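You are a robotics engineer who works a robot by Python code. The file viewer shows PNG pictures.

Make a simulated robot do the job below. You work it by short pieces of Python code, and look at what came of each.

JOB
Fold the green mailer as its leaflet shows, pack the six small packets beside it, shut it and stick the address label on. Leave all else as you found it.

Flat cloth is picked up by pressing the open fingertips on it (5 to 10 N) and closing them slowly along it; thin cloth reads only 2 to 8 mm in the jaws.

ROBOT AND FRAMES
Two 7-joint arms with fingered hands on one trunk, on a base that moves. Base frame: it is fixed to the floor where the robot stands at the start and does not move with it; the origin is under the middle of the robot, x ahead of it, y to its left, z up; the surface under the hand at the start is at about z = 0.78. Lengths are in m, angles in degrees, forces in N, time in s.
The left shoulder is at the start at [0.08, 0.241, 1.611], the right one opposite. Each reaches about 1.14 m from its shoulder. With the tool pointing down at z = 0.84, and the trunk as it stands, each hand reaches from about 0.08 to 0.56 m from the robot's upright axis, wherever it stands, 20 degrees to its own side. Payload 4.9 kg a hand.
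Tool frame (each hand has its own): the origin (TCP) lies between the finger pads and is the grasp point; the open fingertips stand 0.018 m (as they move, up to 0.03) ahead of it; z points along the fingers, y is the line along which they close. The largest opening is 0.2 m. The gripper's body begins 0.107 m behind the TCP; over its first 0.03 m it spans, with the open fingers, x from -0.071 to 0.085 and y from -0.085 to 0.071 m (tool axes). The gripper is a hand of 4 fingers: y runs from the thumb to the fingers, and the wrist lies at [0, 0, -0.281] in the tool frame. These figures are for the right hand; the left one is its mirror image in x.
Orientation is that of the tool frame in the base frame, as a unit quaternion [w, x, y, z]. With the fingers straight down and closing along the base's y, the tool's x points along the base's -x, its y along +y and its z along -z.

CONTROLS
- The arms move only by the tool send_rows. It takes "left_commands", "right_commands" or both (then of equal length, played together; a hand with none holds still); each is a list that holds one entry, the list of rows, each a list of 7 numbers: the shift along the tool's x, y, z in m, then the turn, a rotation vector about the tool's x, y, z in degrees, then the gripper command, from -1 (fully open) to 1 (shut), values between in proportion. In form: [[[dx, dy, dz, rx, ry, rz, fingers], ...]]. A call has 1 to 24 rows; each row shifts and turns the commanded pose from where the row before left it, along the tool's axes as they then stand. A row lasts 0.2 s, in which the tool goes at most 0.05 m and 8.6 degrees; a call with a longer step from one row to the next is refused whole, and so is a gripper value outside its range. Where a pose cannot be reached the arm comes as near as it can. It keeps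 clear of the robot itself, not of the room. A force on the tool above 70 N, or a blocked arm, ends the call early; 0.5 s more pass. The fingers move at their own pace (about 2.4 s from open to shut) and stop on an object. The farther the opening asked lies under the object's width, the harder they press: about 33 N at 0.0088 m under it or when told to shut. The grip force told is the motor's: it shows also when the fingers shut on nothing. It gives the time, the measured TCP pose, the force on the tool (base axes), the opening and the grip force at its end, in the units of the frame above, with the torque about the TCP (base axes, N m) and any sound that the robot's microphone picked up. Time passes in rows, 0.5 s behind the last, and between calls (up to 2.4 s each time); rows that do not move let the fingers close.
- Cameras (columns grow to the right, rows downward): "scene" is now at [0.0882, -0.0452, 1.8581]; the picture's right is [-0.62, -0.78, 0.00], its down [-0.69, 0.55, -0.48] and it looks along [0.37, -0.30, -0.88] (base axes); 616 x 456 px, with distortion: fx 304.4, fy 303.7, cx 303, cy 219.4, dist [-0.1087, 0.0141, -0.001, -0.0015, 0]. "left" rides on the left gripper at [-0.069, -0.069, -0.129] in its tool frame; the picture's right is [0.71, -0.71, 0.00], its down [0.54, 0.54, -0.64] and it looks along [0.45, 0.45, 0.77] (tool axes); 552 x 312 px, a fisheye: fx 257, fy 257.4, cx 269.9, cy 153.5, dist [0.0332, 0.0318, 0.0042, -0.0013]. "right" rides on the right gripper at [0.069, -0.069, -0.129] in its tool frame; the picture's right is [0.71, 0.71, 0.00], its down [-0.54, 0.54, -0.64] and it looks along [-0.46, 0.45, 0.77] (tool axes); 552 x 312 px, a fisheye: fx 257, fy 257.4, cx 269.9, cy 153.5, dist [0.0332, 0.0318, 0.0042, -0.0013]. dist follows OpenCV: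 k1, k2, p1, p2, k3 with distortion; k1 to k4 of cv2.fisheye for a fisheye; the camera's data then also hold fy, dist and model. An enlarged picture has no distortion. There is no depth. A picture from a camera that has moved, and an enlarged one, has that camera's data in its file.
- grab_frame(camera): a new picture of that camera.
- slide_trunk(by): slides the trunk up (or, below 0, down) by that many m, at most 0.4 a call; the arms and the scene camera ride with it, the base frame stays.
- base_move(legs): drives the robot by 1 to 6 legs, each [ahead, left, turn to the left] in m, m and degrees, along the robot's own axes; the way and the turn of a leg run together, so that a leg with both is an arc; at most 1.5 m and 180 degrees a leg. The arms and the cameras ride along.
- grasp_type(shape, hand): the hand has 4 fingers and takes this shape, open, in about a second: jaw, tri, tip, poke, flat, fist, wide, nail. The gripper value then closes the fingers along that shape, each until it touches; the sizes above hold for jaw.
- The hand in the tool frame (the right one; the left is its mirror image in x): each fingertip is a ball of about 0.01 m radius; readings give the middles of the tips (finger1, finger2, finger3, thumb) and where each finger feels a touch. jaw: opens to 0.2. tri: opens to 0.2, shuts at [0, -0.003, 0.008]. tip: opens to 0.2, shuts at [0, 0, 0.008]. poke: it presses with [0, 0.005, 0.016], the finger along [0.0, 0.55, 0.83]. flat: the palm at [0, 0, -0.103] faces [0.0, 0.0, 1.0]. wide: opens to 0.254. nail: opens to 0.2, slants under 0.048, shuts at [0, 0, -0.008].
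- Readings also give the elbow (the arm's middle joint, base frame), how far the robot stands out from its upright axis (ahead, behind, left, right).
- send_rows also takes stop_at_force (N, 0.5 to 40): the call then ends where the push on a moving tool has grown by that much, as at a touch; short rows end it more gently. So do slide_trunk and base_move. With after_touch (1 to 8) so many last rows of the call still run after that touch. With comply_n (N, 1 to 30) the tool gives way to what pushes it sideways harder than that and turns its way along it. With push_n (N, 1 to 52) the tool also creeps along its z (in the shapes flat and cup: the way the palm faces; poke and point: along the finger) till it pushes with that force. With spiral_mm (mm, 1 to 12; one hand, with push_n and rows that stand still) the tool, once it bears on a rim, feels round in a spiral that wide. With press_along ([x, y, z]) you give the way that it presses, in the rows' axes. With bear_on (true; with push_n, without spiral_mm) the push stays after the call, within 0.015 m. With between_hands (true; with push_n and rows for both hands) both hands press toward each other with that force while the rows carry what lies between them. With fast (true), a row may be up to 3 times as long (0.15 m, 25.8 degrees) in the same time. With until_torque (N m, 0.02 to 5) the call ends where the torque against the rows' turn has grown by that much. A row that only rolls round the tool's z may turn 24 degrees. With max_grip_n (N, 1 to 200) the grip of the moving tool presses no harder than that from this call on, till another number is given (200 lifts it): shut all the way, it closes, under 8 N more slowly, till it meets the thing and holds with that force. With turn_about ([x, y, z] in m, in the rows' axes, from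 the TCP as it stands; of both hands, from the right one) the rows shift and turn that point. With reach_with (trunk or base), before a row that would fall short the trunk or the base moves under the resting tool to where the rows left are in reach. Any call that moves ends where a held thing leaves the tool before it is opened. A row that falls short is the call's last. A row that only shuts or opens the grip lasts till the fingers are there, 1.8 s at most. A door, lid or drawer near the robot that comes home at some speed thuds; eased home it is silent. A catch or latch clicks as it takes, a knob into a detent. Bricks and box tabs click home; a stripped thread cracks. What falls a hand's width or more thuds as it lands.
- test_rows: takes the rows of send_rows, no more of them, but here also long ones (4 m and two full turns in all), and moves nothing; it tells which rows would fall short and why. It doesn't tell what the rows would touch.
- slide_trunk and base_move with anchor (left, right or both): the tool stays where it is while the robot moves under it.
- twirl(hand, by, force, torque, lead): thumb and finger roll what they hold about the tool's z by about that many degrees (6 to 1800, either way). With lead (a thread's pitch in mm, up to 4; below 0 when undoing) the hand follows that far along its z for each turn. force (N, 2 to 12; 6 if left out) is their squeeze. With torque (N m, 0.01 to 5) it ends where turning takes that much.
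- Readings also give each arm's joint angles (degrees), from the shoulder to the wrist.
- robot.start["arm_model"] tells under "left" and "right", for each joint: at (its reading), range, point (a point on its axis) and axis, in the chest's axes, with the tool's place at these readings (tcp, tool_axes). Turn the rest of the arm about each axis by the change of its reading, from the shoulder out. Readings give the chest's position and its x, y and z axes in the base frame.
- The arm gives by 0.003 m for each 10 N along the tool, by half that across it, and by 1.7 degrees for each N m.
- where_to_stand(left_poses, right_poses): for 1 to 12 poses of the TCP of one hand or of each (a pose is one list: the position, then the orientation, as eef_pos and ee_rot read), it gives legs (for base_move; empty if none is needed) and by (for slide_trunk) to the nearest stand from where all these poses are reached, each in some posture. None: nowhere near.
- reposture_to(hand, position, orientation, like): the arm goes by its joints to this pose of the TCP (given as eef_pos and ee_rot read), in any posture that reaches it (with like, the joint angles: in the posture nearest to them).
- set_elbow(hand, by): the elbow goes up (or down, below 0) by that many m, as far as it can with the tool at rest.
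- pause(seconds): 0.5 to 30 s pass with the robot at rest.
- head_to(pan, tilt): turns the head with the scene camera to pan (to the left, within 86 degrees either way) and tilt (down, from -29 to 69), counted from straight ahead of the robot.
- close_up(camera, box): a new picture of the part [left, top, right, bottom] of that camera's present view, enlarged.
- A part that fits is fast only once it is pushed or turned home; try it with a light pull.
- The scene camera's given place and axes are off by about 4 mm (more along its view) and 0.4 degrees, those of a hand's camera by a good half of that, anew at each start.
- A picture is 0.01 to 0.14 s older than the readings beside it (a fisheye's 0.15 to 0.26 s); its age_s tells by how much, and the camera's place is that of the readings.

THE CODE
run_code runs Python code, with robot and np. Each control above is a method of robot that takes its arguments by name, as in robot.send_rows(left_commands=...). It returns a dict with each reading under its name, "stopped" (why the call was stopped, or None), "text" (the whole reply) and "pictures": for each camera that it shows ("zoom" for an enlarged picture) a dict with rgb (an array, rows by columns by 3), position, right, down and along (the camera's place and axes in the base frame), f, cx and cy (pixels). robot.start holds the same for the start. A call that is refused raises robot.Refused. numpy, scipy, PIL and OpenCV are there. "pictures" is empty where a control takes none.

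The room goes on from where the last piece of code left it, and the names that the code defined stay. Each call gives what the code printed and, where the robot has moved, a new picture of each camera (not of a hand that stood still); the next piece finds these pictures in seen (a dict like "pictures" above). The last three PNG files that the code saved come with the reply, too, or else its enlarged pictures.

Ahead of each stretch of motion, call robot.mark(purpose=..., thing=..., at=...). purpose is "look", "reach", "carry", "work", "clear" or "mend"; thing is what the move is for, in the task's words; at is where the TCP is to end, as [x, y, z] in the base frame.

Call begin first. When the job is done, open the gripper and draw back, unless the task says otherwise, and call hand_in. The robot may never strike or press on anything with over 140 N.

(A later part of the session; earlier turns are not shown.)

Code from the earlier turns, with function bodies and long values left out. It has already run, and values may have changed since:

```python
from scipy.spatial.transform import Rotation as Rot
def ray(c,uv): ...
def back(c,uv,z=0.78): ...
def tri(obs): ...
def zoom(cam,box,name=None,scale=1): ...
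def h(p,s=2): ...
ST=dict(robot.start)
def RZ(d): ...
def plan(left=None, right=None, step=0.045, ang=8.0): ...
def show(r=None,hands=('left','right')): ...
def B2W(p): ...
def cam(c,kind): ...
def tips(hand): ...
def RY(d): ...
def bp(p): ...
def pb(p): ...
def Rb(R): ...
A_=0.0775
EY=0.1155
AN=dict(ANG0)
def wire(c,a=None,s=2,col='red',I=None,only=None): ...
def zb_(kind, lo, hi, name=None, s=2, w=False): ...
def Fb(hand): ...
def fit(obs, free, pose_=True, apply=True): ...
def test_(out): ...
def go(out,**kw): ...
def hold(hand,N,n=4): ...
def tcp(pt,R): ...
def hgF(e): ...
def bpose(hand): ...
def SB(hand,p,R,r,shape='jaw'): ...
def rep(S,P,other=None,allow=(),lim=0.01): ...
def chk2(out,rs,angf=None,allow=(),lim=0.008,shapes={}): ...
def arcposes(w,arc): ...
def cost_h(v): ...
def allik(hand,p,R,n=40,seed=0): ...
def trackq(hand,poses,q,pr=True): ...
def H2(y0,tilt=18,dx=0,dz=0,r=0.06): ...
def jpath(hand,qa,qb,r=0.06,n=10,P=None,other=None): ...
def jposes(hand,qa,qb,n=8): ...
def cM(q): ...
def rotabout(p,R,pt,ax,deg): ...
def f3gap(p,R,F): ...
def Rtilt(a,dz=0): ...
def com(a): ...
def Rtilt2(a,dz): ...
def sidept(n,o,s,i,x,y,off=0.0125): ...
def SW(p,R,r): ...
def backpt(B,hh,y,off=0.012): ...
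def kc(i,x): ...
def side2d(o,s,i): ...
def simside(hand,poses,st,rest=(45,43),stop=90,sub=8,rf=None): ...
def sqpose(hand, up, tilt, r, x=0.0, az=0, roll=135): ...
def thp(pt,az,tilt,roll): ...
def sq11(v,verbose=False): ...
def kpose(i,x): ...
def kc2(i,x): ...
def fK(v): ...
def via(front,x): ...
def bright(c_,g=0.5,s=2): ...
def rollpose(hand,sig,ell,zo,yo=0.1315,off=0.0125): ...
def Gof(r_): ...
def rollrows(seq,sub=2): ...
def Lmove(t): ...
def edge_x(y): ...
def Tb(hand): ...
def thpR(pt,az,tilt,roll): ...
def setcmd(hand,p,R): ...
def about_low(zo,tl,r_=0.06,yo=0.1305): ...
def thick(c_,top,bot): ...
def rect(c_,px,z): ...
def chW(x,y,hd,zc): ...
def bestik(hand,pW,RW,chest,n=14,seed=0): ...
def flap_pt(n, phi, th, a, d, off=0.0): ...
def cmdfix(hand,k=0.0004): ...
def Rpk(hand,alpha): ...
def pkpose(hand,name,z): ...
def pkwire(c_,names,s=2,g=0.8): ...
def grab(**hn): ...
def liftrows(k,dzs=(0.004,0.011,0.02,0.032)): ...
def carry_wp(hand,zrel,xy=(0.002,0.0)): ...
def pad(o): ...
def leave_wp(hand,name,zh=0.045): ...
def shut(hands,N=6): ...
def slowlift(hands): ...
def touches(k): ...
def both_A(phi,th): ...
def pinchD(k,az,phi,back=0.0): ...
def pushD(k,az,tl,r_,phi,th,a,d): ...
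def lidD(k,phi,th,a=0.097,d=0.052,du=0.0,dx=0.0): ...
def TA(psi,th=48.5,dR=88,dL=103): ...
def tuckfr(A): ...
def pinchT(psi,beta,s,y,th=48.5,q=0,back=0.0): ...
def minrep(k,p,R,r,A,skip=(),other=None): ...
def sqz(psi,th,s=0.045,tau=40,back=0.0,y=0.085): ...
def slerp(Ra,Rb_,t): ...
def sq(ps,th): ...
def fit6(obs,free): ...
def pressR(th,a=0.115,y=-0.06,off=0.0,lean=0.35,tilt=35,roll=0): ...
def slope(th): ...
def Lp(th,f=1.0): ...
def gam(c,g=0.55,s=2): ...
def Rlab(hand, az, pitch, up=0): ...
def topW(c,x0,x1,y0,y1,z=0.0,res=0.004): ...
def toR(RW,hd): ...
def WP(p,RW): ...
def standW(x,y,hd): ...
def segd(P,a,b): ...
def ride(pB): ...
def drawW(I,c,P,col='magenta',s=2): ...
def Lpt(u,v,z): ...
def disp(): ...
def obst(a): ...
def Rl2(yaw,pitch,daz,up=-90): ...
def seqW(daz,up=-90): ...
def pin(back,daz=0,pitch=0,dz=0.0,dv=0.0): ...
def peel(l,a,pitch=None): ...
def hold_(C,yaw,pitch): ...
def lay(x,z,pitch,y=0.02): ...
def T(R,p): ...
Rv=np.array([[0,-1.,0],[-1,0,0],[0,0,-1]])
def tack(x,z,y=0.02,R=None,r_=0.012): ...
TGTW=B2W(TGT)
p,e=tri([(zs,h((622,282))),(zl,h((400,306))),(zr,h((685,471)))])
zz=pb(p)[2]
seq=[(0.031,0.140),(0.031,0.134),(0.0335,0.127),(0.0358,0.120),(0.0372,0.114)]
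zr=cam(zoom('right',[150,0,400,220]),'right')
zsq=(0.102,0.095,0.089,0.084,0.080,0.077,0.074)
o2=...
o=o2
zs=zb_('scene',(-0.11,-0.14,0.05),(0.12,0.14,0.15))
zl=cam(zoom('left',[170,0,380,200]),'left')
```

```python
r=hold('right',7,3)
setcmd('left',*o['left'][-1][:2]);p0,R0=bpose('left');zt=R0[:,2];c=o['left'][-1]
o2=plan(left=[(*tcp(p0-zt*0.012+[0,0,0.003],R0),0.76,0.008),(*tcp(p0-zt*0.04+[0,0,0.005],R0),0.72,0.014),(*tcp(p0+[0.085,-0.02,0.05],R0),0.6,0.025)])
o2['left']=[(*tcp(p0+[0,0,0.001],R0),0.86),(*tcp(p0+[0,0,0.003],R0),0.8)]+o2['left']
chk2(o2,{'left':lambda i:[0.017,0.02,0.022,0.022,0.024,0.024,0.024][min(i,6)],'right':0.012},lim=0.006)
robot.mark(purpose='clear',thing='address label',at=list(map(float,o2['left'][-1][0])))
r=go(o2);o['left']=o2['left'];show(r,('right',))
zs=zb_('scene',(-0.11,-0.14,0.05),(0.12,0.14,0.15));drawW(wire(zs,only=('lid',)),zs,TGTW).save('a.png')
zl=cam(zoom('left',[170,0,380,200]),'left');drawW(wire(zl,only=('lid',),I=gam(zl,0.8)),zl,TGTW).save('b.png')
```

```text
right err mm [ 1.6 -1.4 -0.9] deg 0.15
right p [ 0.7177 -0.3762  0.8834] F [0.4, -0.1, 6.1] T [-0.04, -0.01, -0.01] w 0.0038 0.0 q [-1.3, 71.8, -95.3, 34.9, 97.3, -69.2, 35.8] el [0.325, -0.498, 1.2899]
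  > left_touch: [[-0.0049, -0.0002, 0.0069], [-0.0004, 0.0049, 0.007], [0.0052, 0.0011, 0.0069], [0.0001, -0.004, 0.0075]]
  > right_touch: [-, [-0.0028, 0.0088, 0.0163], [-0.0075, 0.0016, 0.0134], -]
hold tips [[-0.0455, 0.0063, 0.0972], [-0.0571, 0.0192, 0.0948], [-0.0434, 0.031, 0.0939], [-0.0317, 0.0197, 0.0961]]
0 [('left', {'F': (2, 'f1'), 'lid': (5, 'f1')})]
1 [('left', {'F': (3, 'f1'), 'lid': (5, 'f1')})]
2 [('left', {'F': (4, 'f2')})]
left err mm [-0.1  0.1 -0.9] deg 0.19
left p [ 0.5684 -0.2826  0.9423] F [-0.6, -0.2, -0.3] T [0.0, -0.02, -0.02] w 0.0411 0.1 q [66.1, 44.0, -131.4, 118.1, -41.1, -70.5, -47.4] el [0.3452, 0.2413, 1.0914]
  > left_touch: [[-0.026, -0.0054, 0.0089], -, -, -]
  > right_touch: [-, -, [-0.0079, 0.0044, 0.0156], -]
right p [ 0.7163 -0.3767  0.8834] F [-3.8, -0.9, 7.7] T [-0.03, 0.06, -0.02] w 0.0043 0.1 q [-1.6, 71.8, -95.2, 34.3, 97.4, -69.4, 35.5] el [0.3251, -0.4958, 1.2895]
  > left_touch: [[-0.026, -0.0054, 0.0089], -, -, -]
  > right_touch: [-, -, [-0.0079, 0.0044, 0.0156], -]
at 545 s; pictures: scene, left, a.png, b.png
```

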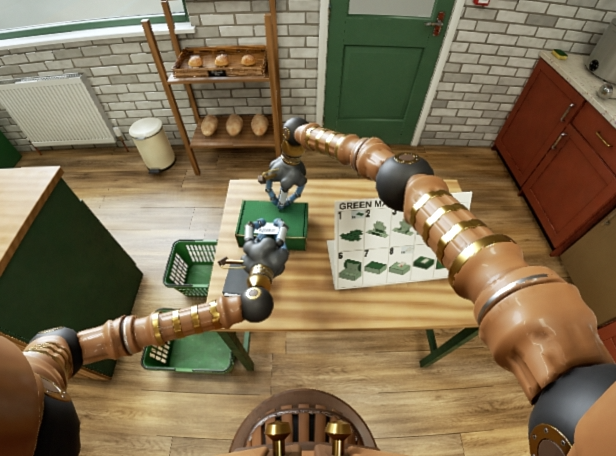

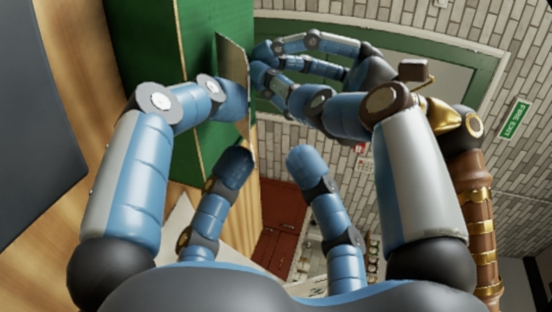

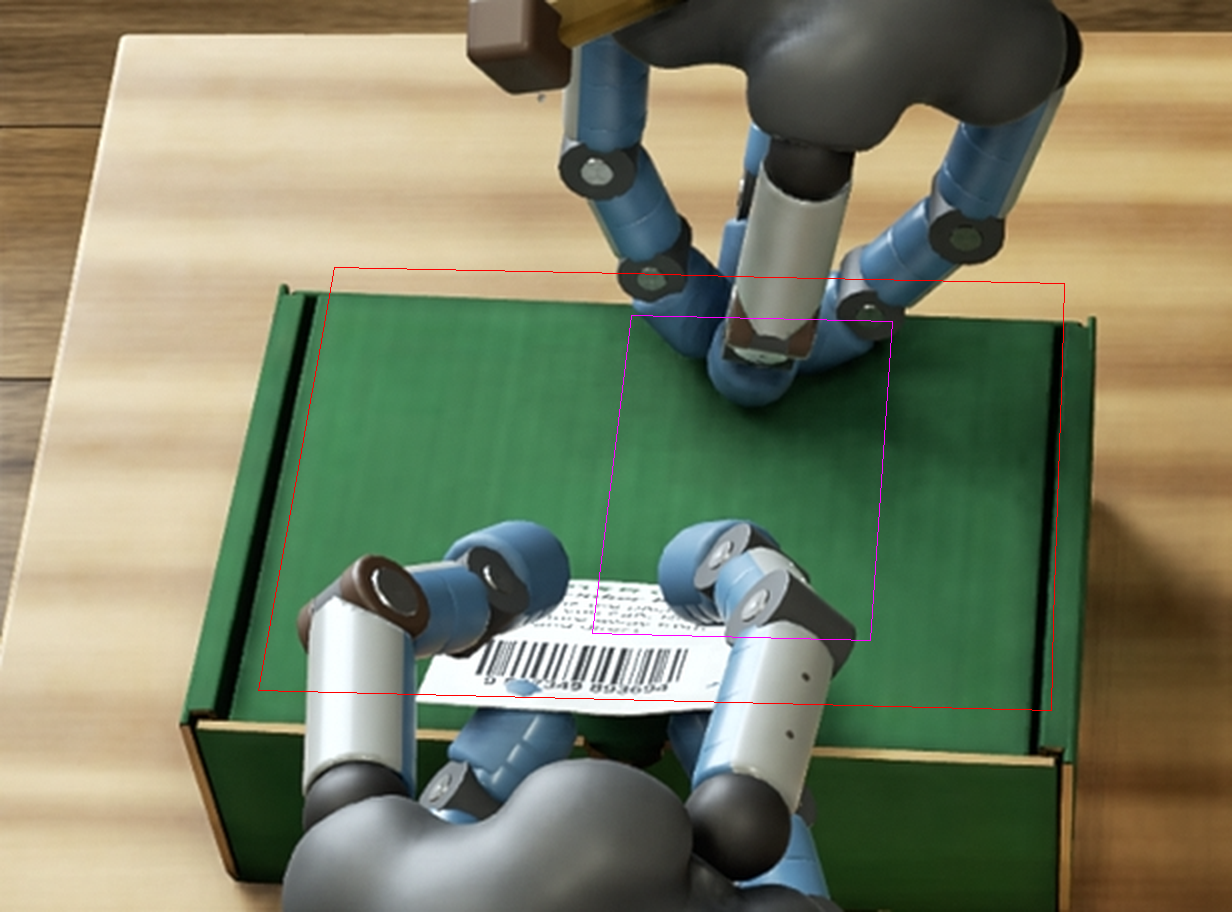

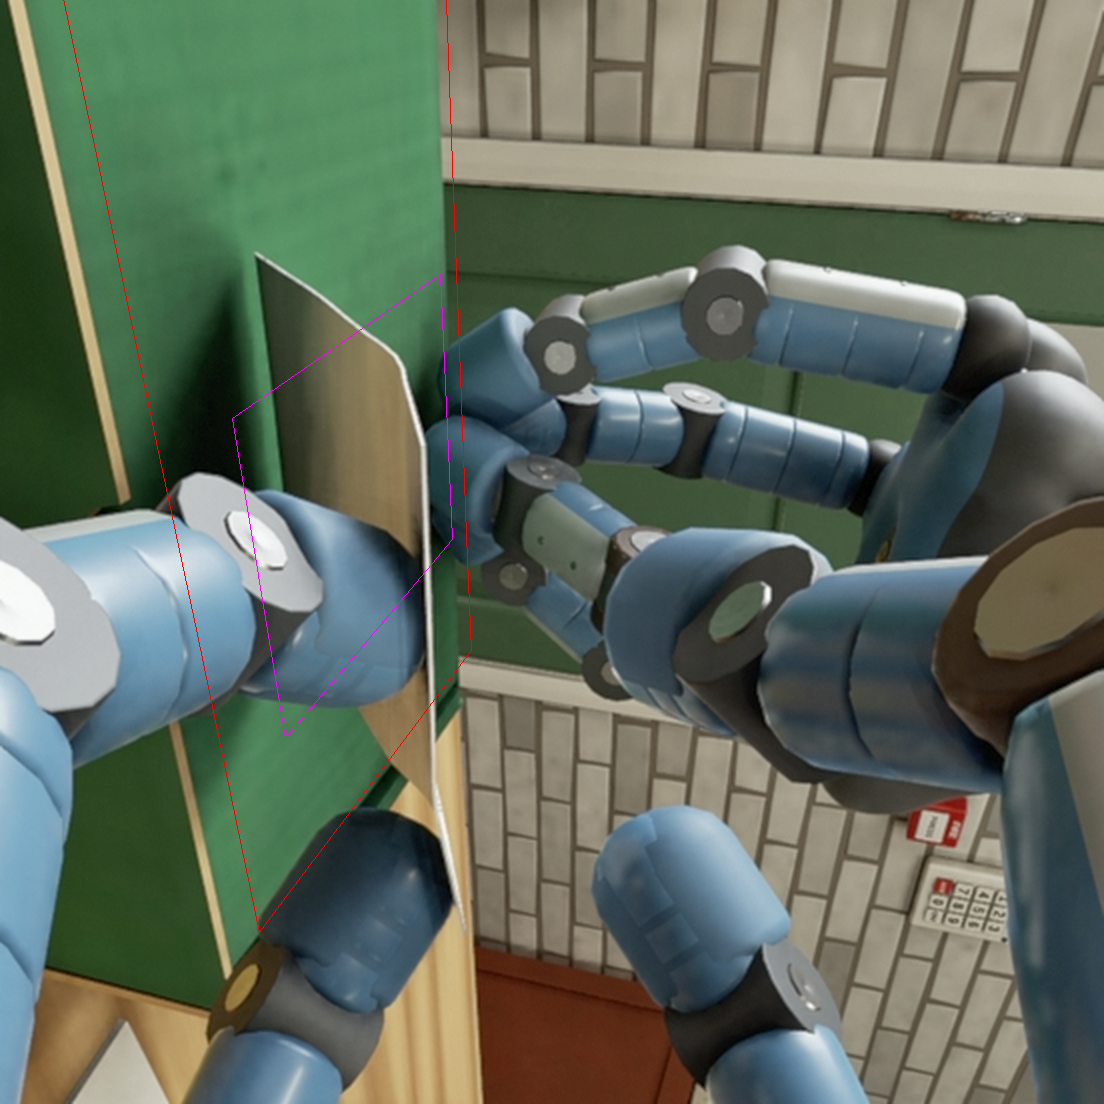

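```python
cr=cam(robot.grab_frame(camera='right')['pictures']['right'],'right');gam(cr,0.9).save('c.png')
obs=[(zs,h((200,722)),'F',(0.155,-EY,0.0)),(zs,h((1052,765)),'F',(0.155,EY,0.0)),(zs,h((279,286)),'oR',(-A_,-0.198,0.0)),(zs,h((1095,318)),'oL',(-A_,0.198,0.0)),(zs,h((181,724)),'oR',(A_,-0.198,0.0)),(zs,h((1076,766)),'oL',(A_,0.198,0.0)),(zs,h((240,881)),'F',(A_,-EY,0.0))]
fit(obs,['F'])
z2=zb_('scene',(0.02,-0.06,0.09),(0.15,0.06,0.17));gam(z2,1.0).save('a.png')
zl2=cam(zoom('left',[200,20,300,200]),'left');gam(zl2,0.8).save('b.png')
print(pb(tips('left')).round(4).tolist(),ST['left_fingertips'],ST['left_touch'])
```

```text
pose [ 0.1266 -0.2908 -5.9162] {'F': 91.9} res mm [1.  1.1 0.3 1.  1.1 1.2 1.3]
[[0.1125, -0.0148, 0.1381], [0.1119, 0.0284, 0.1392], [0.0988, 0.0291, 0.181], [0.0998, -0.0141, 0.1802]] [[-0.0317, 0.0003, 0.0088], [-0.0004, 0.0302, 0.008], [0.0312, -0.0001, 0.0077], [0.0001, -0.0301, 0.008]] [[-0.026, -0.0054, 0.0089], None, None, None]
at 545 s; pictures: c.png, a.png, b.png
```

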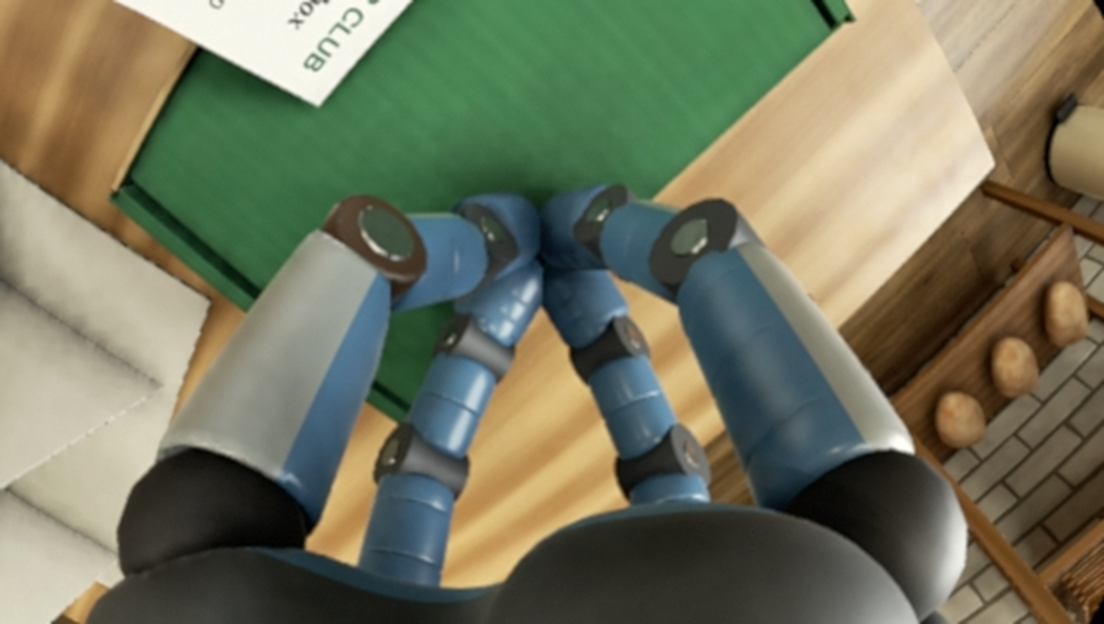

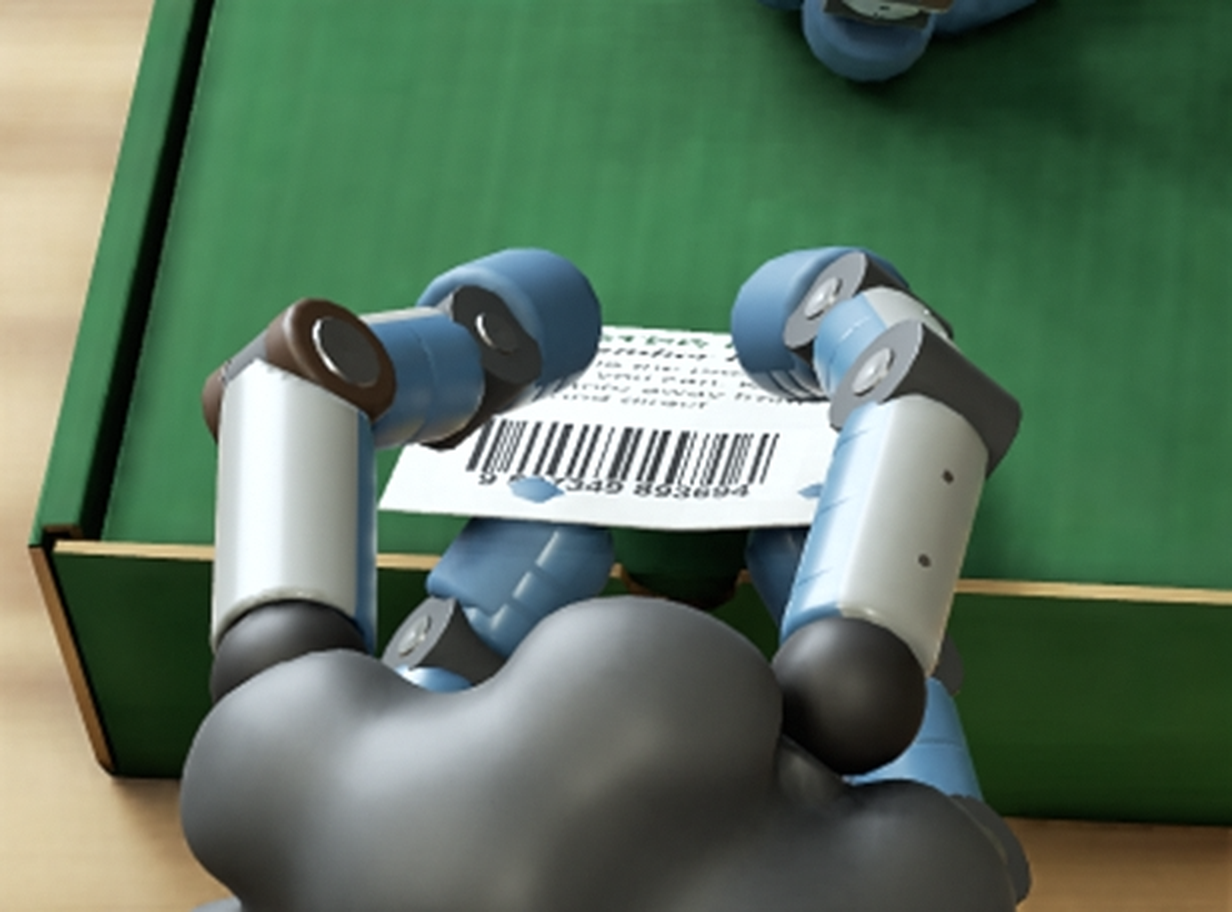

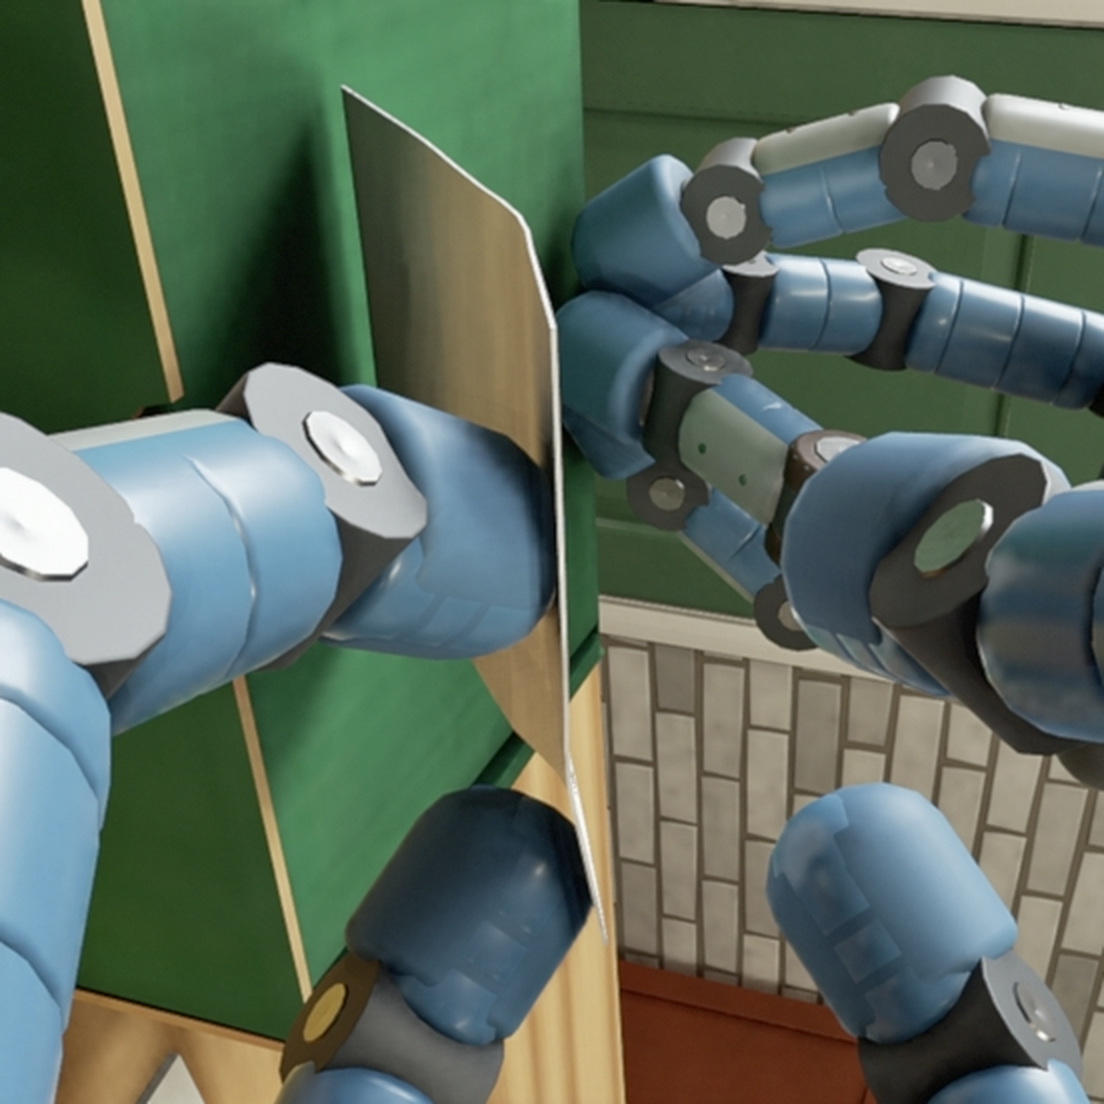

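```python
nl,e=tri([(zl2,h((553,325))),(z2,h((379,509)))]);print('near left',pb(nl).round(4),e)
def online(c,px,y):
    d=ray(c,px)[0];o_=pb(c['position']);db=Rb(np.eye(3))@d;return o_+db*(y-o_[1])/db[1]
yl=pb(nl)[1]
for px in ((553,325),(521,218),(440,155),(343,88)): print(px,online(zl2,h(px),yl).round(4))
# far right corner: right camera ray against the scene's far-edge plane
d1,d2=ray(z2,h((604,325)))[0],ray(z2,h((735,335)))[0];nn=np.cross(d1,d2);nn/=np.linalg.norm(nn)
def onplane(c,px): d=ray(c,px)[0];return c['position']+d*((z2['position']-c['position'])@nn)/(d@nn)
print('far right',pb(onplane(cr,h((319,105)))).round(4),'far left',pb(onplane(zl2,h((343,88)))).round(4))
print(bpose('left')[0],bpose('left')[1][:,2],pb(tips('right')).round(4))
```

```text
near left [ 0.1145 -0.0399  0.1512] [np.float64(0.0003), np.float64(0.0003)]
(553, 325) [ 0.1152 -0.0399  0.1512]
(521, 218) [ 0.0838 -0.0399  0.1349]
(440, 155) [ 0.0613 -0.0399  0.1142]
(343, 88) [ 0.0302 -0.0399  0.0837]
far right [0.0275 0.0313 0.0855] far left [ 0.0187 -0.0373  0.0772]
[0.1134 0.0074 0.1623] [-0.9516 -0.0235 -0.3064] [[-0.0601  0.0099  0.0972]
 [-0.072   0.0226  0.0947]
 [-0.0602  0.0336  0.0937]
 [-0.0467  0.0238  0.0961]]
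at 545 s; pictures: none, as the robot has not moved
```

```python
setcmd('left',*o['left'][-1][:2])
pL0,RL0=bpose('left');pR0,RR0=bpose('right')
Rl_=lay(0,0,18)[1];dR=Rl_@RL0.T
far=np.array([0.026,-0.003,0.083])-pL0;far=dR@far;print('far edge rel TCP',far)
def layF(xf,zf,y=0.02): return np.array([xf,y,zf])-far,Rl_
R18=0.019
def flat(x,z,y=0.02,R=None,r_=R18): return tack(x,z,y,RY(-3)@Rv if R is None else R,r_)
pl1,_=layF(-0.057,0.096)
o2=plan(left=[(*tcp(pL0+[-0.004,0.003,0.016],slerp(RL0,Rl_,0.3)),0.6,0.008),(*tcp(pl1+[0.03,-0.006,0.006],Rl_),0.6,0.02),(*tcp(pl1,Rl_),0.6,0.015)],
        right=[(*tcp(pR0+[-0.002,0,0.035],RR0),0.96,0.018),(*tcp(*flat(-0.075,0.150)),Gof(R18),0.02),(*tcp(*flat(-0.070,0.150)),Gof(R18),0.015)])
print(len(o2['left']),pl1);chk2(o2,{'left':0.03,'right':R18},lim=0.03)
for zl_ in (0.124,0.128):
    pf=np.array([0.046,pl1[1],zl_])
    print(zl_,rep(SB('left',pf,Rl_,0.03),obst(AN),SB('right',*flat(-0.041,0.081),R18),lim=0.03))
print(test_({'left':o2['left']+[(*tcp(pf,Rl_),0.6)]*2,'right':o2['right']+[(*tcp(*flat(-0.05,0.11)),0.8),(*tcp(*flat(-0.041,0.076)),0.8)]})['text'].split('\n')[0])
```

```text
far edge rel TCP [-0.0875 -0.0083 -0.0802]
9 [0.0305 0.0283 0.1762]
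0 [('left', {}), ('right', {'B': (13, 'f2'), 'lid': (11, 'f3')})]
1 [('left', {}), ('right', {'B': (24, 'f2'), 'lid': (22, 'f3')})]
7 [('left', {'other': (23, 'th')}), ('right', {'other': (23, 'th')})]
8 [('left', {'other': (14, 'th')}), ('right', {'other': (14, 'th')})]
0.124 {'F': (7, 'f2'), 'lid': (10, 'f1'), 'other': (-3, 'th')}
0.128 {'F': (11, 'f2'), 'lid': (13, 'f1'), 'other': (-4, 'th')}
every row is in reach
at 545 s; pictures: scene
```

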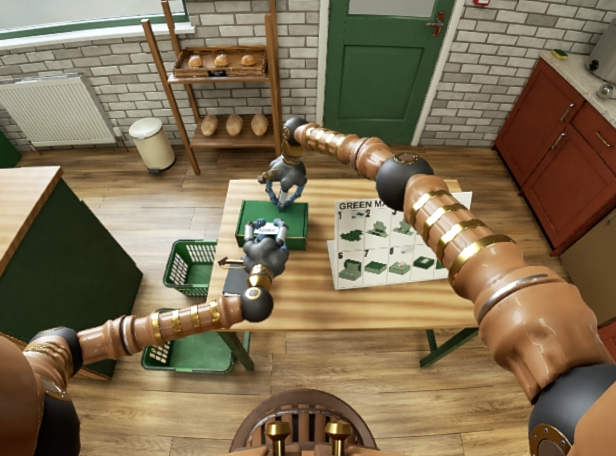

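```python
pf=np.array([0.046,pl1[1],0.124]);SL=SB('left',pf,Rl_,0.03)
for nm,R,r_,x in(('diag',Rv,0.017,-0.046),('diag lean',RY(-6)@Rv,0.017,-0.044),('sq+',RZ(45)@Rv,0.021,-0.047),('sq-',RZ(-45)@Rv,0.021,-0.047),('sq+ small',RZ(45)@Rv,0.016,-0.041),('sq- small',RZ(-45)@Rv,0.016,-0.041),('sq+ lean',RY(-4)@RZ(45)@Rv,0.016,-0.040)):
    S=SB('right',*flat(x,0.081,R=R,r_=r_),r_);g=rep(SL,{},S,lim=0.05);print(nm,g,rep(S,{},SL,lim=0.05),round(np.degrees(Rot.from_matrix(RR0.T@R).magnitude())))
SL=SB('left',pf,Rl_,0.024);print(rep(SB('right',*flat(-0.044,0.081,R=RY(-3)@Rv,r_=0.017),0.017),{},SL,lim=0.05))
```

```text
diag {'other': (0, 'th')} {'other': (0, 'th')} 13
diag lean {'other': (4, 'th')} {'other': (4, 'th')} 12
sq+ {'other': (15, 'f3')} {'other': (15, 'th')} 46
sq- {'other': (15, 'f3')} {'other': (15, 'f3')} 48
sq+ small {'other': (11, 'f3')} {'other': (11, 'th')} 46
sq- small {'other': (11, 'f3')} {'other': (11, 'f3')} 48
sq+ lean {'other': (13, 'f3')} {'other': (13, 'th')} 45
{'other': (1, 'th')}
at 545 s; pictures: none, as the robot has not moved
```

```python
RS=RZ(-45)@Rv;R16=0.016
def flat(x,z,y=0.02,R=None,r_=R16): return tack(x,z,y,RS if R is None else R,r_)
setcmd('left',*o['left'][-1][:2])
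o2=plan(left=[(*tcp(pL0+[-0.004,0.003,0.016],slerp(RL0,Rl_,0.3)),0.6,0.008),(*tcp(pl1+[0.03,-0.006,0.006],Rl_),0.6,0.02),(*tcp(pl1,Rl_),0.6,0.015)],
        right=[(*tcp(pR0+[-0.002,0,0.035],RR0),0.96,0.018),(*tcp(*flat(-0.064,0.150,R=slerp(RR0,RS,0.75))),Gof(R16),0.02),(*tcp(*flat(-0.058,0.150)),Gof(R16),0.015)])
chk2(o2,{'left':0.03,'right':R16},lim=0.022)
tx=test_({'left':o2['left']+[(*tcp(pf,Rl_),0.6)]*2,'right':o2['right']+[(*tcp(*flat(-0.05,0.11)),0.8),(*tcp(*flat(-0.040,0.076)),0.8)]})['text'].split('\n')[0];print(tx);assert 'every' in tx
robot.mark(purpose='mend',thing='address label (came away on the finger; lay it again)',at=list(map(float,bp(pf))))
r=go(o2);o=o2
TGT=np.array([bp([x,0.02+y,0.0805]) for x,y in((0.057,0.038),(0.057,-0.038),(-0.057,-0.038),(-0.057,0.038))]);TGTW=B2W(TGT)
zs=zb_('scene',(-0.11,-0.14,0.05),(0.12,0.14,0.15));drawW(wire(zs,only=('lid',)),zs,TGTW).save('a.png')
zl=cam(zoom('left',[170,0,380,200]),'left');drawW(wire(zl,only=('lid',),I=gam(zl,0.8)),zl,TGTW).save('b.png')
zr=cam(zoom('right',[120,0,400,230]),'right');drawW(wire(zr,only=('lid',),I=gam(zr,0.8)),zr,TGTW).save('c.png')
print(pb(tips('left')).round(4).tolist())
```

```text
0 [('left', {}), ('right', {'B': (13, 'f2'), 'lid': (11, 'f3')})]
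10 [('left', {'other': (16, 'f3')}), ('right', {'other': (16, 'f3')})]
every row is in reach
left err mm [ 1.1 -0.9 -1.3] deg 0.51
right err mm [ 0.   2.5 -3. ] deg 0.39
left p [ 0.6341 -0.3394  0.9549] F [-0.3, 0.9, 0.1] T [0.01, -0.01, -0.03] w 0.0405 0.0 q [56.7, 42.3, -117.6, 110.1, -35.2, -64.6, -51.1] el [0.3675, 0.1879, 1.0881]
right p [ 0.7158 -0.3685  0.945 ] F [0.4, -0.1, -0.2] T [-0.03, 0.02, -0.01] w 0.0103 0.0 q [-1.1, 79.3, -102.1, 47.6, 89.6, -73.7, 98.3] el [0.3339, -0.5013, 1.3455]
  > left_touch: [[-0.0241, -0.0056, 0.0101], -, -, -]
[[0.0283, 0.0068, 0.1519], [0.028, 0.0496, 0.1518], [0.015, 0.0505, 0.1936], [0.0152, 0.0073, 0.1929]]
at 548 s; pictures: scene, right, left, a.png, b.png, c.png
```

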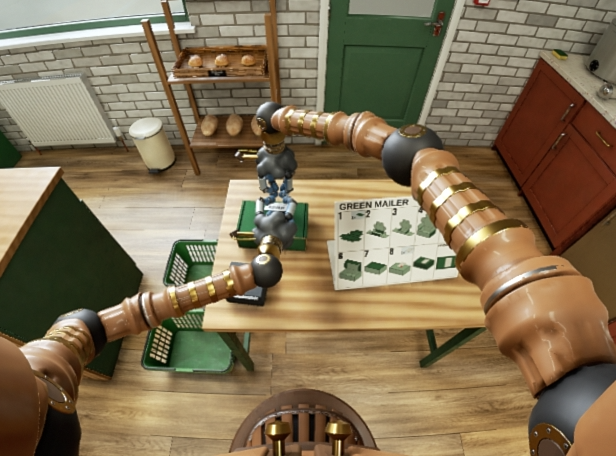

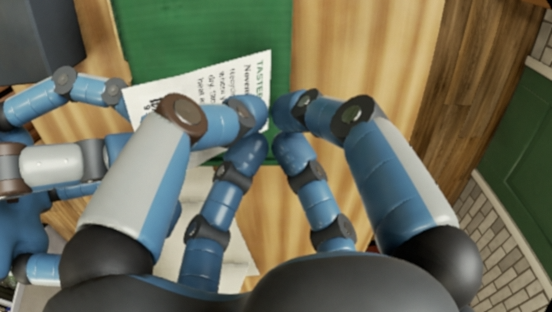

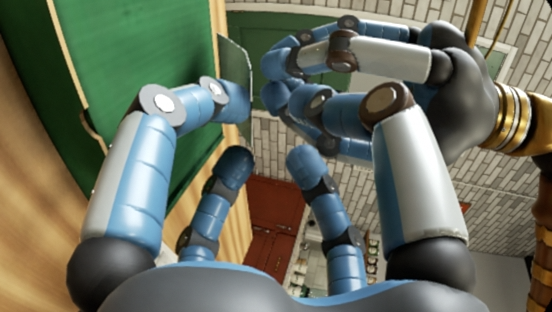

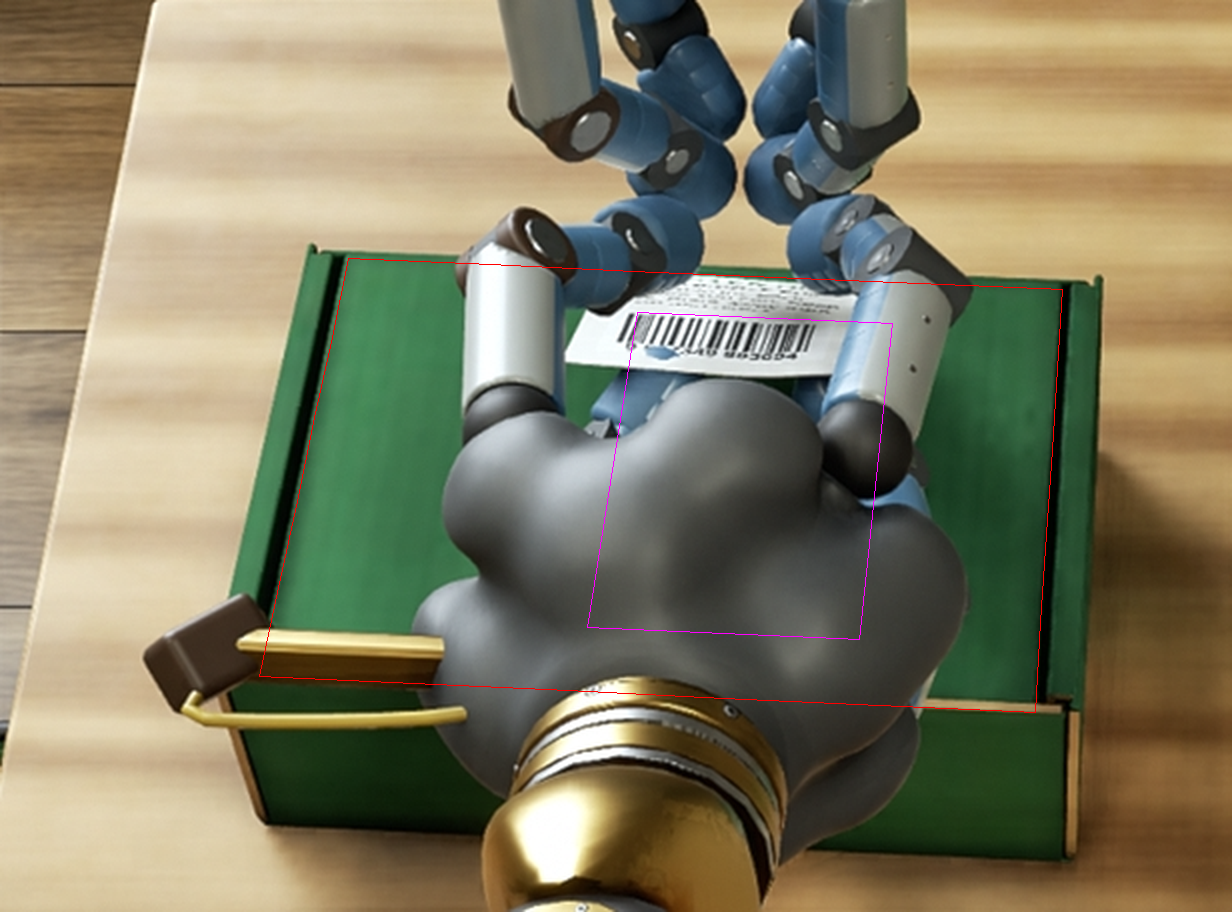

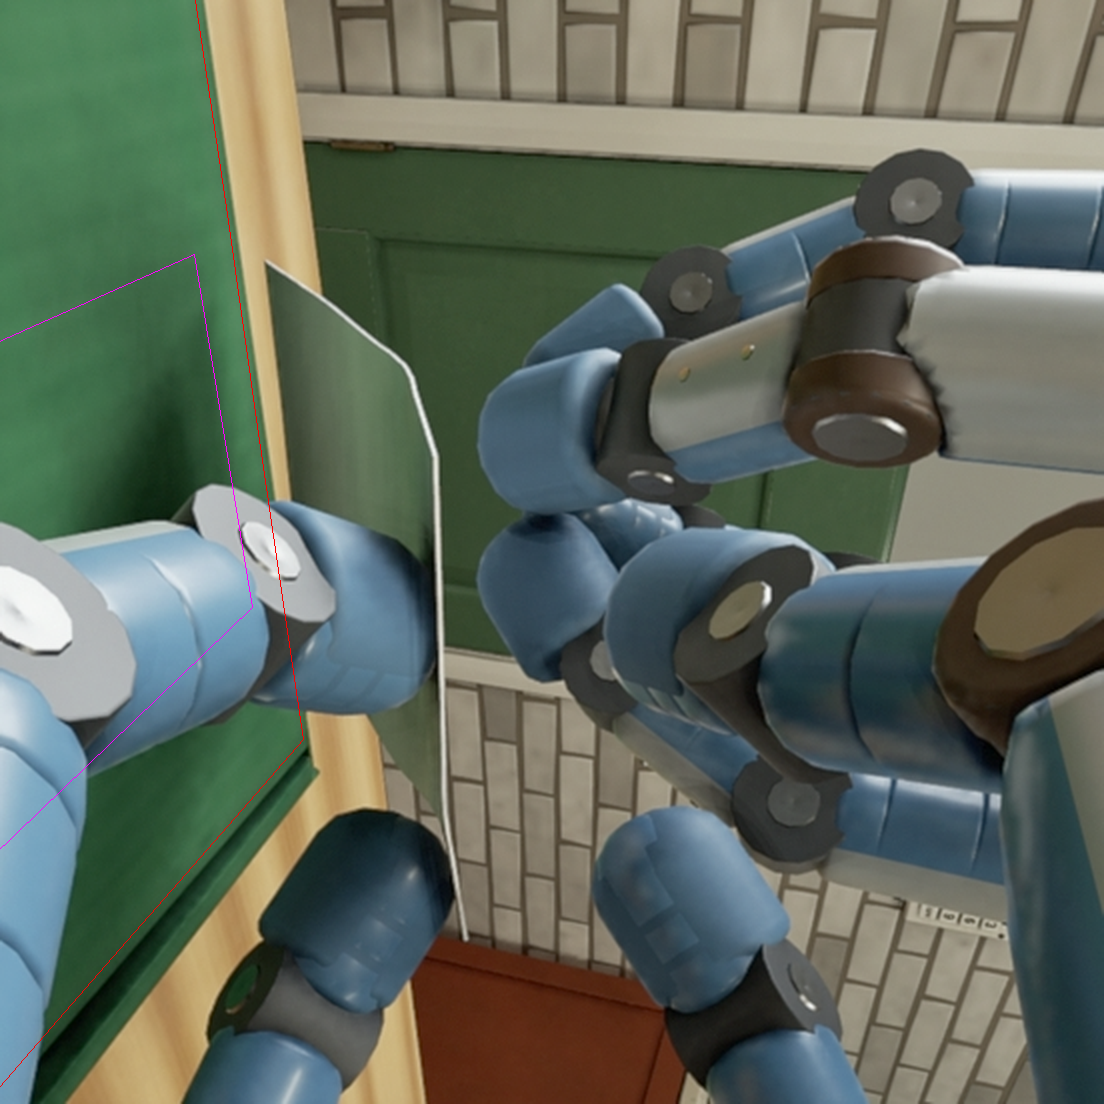

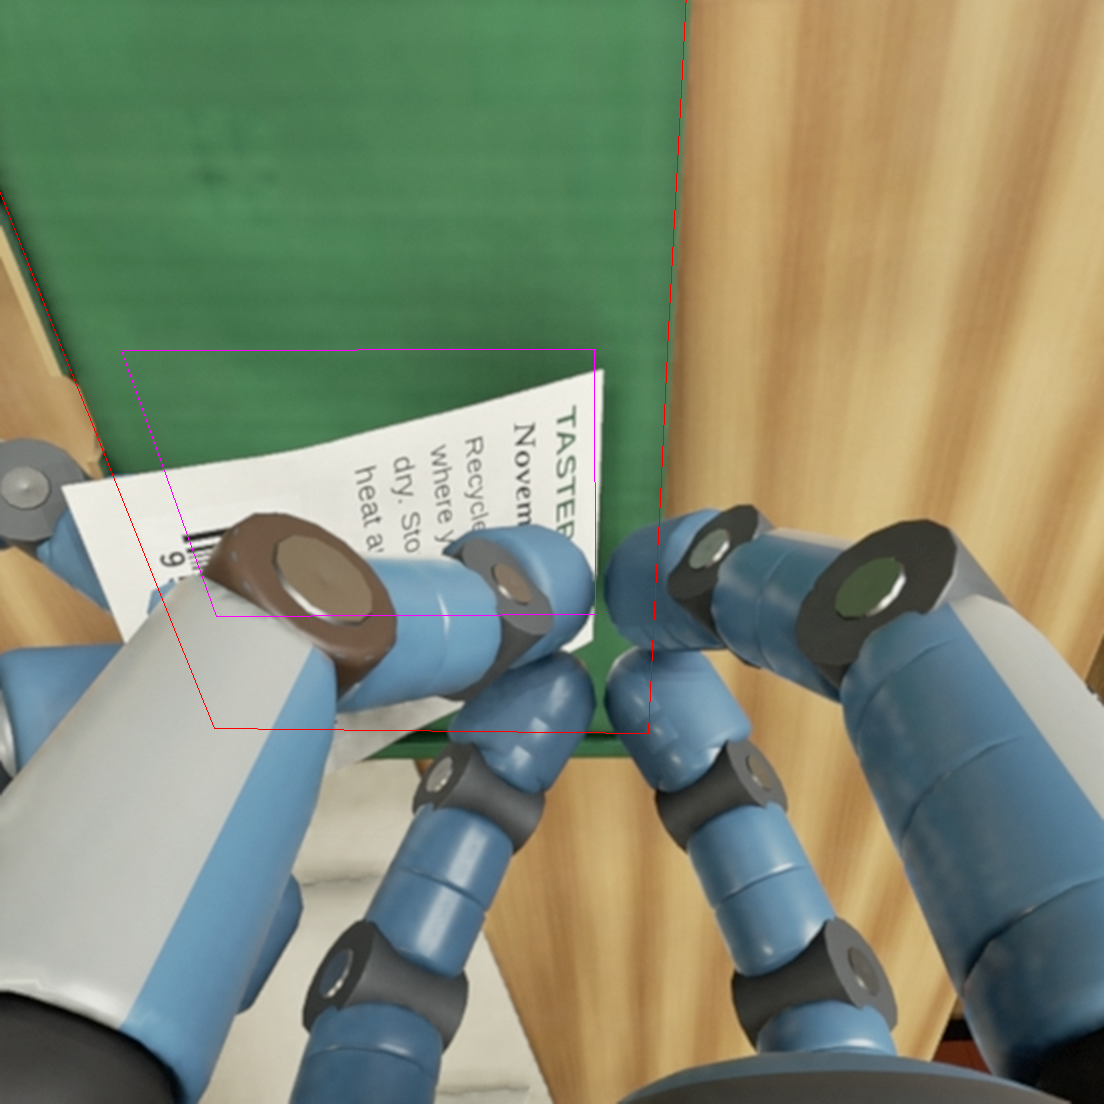

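```python
fl,e=tri([(zl,h((266,261))),(zr,h((604,369)))]);print('far left',pb(fl).round(4),e)
nl,e=tri([(zl,h((437,458))),(zr,h((62,487))),(zs,h((565,362)))]);print('near left',pb(nl).round(4),e,np.linalg.norm(nl-fl))
d=ray(zr,h((593,640)))[0];w=zr['position']-fl;b=w@d;t=-b+np.sqrt(b*b-w@w+0.0765**2);print('far right',pb(zr['position']+d*t).round(4))
print('box back edge in right cam',pb(back(zr,[h((690,5)),h((657,735))],0.78+0.0815)).round(4))
print(bpose('left')[0])
```

```text
far left [-0.059  -0.0176  0.0948] [np.float64(0.0002), np.float64(0.0002)]
near left [ 0.0296 -0.0199  0.1637] [np.float64(0.0009), np.float64(0.0012), np.float64(0.0005)] 0.11222473346383008
far right [-0.0561  0.0588  0.0925]
box back edge in right cam [[-0.0754 -0.0808  0.0815]
 [-0.0775  0.1055  0.0815]]
[0.0292 0.0286 0.1749]
at 548 s; pictures: none, as the robot has not moved
```

```python
for k in ('left','right'): setcmd(k,*o[k][-1][:2])
Rl3=RZ(2.0)@Rl_
seq=[(0.031,0.169),(0.032,0.163),(0.039,0.152),(0.045,0.142),(0.0485,0.133),(0.050,0.125),(0.050,0.125),(0.050,0.125)]
rs=[(-0.057,0.144),(-0.055,0.138),(-0.050,0.128),(-0.045,0.118),(-0.042,0.108),(-0.040,0.099),(-0.040,0.092),(-0.040,0.087)]
o2={'left':[(*tcp([x,0.0303,z],Rl3),0.6) for x,z in seq],'right':[(*tcp(*flat(x,z,0.021)),Gof(R16)) for x,z in rs]}
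chk2(o2,{'left':0.03,'right':R16},lim=0.012)
r=go(o2,stop_at_force=5);o=o2
zs=zb_('scene',(-0.11,-0.14,0.05),(0.12,0.14,0.15));drawW(wire(zs,only=('lid',)),zs,TGTW).save('a.png')
zl=cam(zoom('left',[170,0,380,200]),'left');drawW(wire(zl,only=('lid',),I=gam(zl,0.8)),zl,TGTW).save('b.png')
zr=cam(zoom('right',[120,0,400,230]),'right');drawW(wire(zr,only=('lid',),I=gam(zr,0.8)),zr,TGTW).save('c.png')
print(pb(tips('left')).round(4).tolist(),pb(tips('right')).round(4).tolist())
```

```text
5 [('left', {'F': (8, 'f2'), 'lid': (11, 'f2')}), ('right', {})]
6 [('left', {'F': (8, 'f2'), 'lid': (11, 'f2')}), ('right', {'lid': (10, 'f1')})]
7 [('left', {'F': (8, 'f2'), 'lid': (11, 'f2')}), ('right', {'lid': (5, 'f1')})]
left err mm [-0.8  0.7 -0.2] deg 0.36
right err mm [-1.5  1.3 -3.4] deg 0.37
left p [ 0.6139 -0.3309  0.9048] F [0.0, 0.3, -0.4] T [0.03, 0.0, 0.02] w 0.0405 0.1 q [58.0, 39.4, -122.0, 105.7, -41.0, -64.6, -45.9] el [0.3467, 0.189, 1.0735]
right p [ 0.6977 -0.3625  0.8816] F [-0.7, 0.1, 0.3] T [-0.02, 0.02, 0.01] w 0.0103 0.1 q [-1.4, 75.4, -104.3, 47.2, 88.1, -69.5, 99.0] el [0.3237, -0.498, 1.3114]
  > left_touch: [[-0.0234, -0.0063, 0.0094], -, -, -]
[[0.0508, 0.0084, 0.1017], [0.0493, 0.0511, 0.1018], [0.0363, 0.0516, 0.1436], [0.0376, 0.0084, 0.1427]] [[-0.0494, 0.0097, 0.0935], [-0.0496, 0.0323, 0.0935], [-0.0265, 0.0311, 0.0945], [-0.0272, 0.0095, 0.0927]]
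at 551 s; pictures: scene, right, left, a.png, b.png, c.png
```

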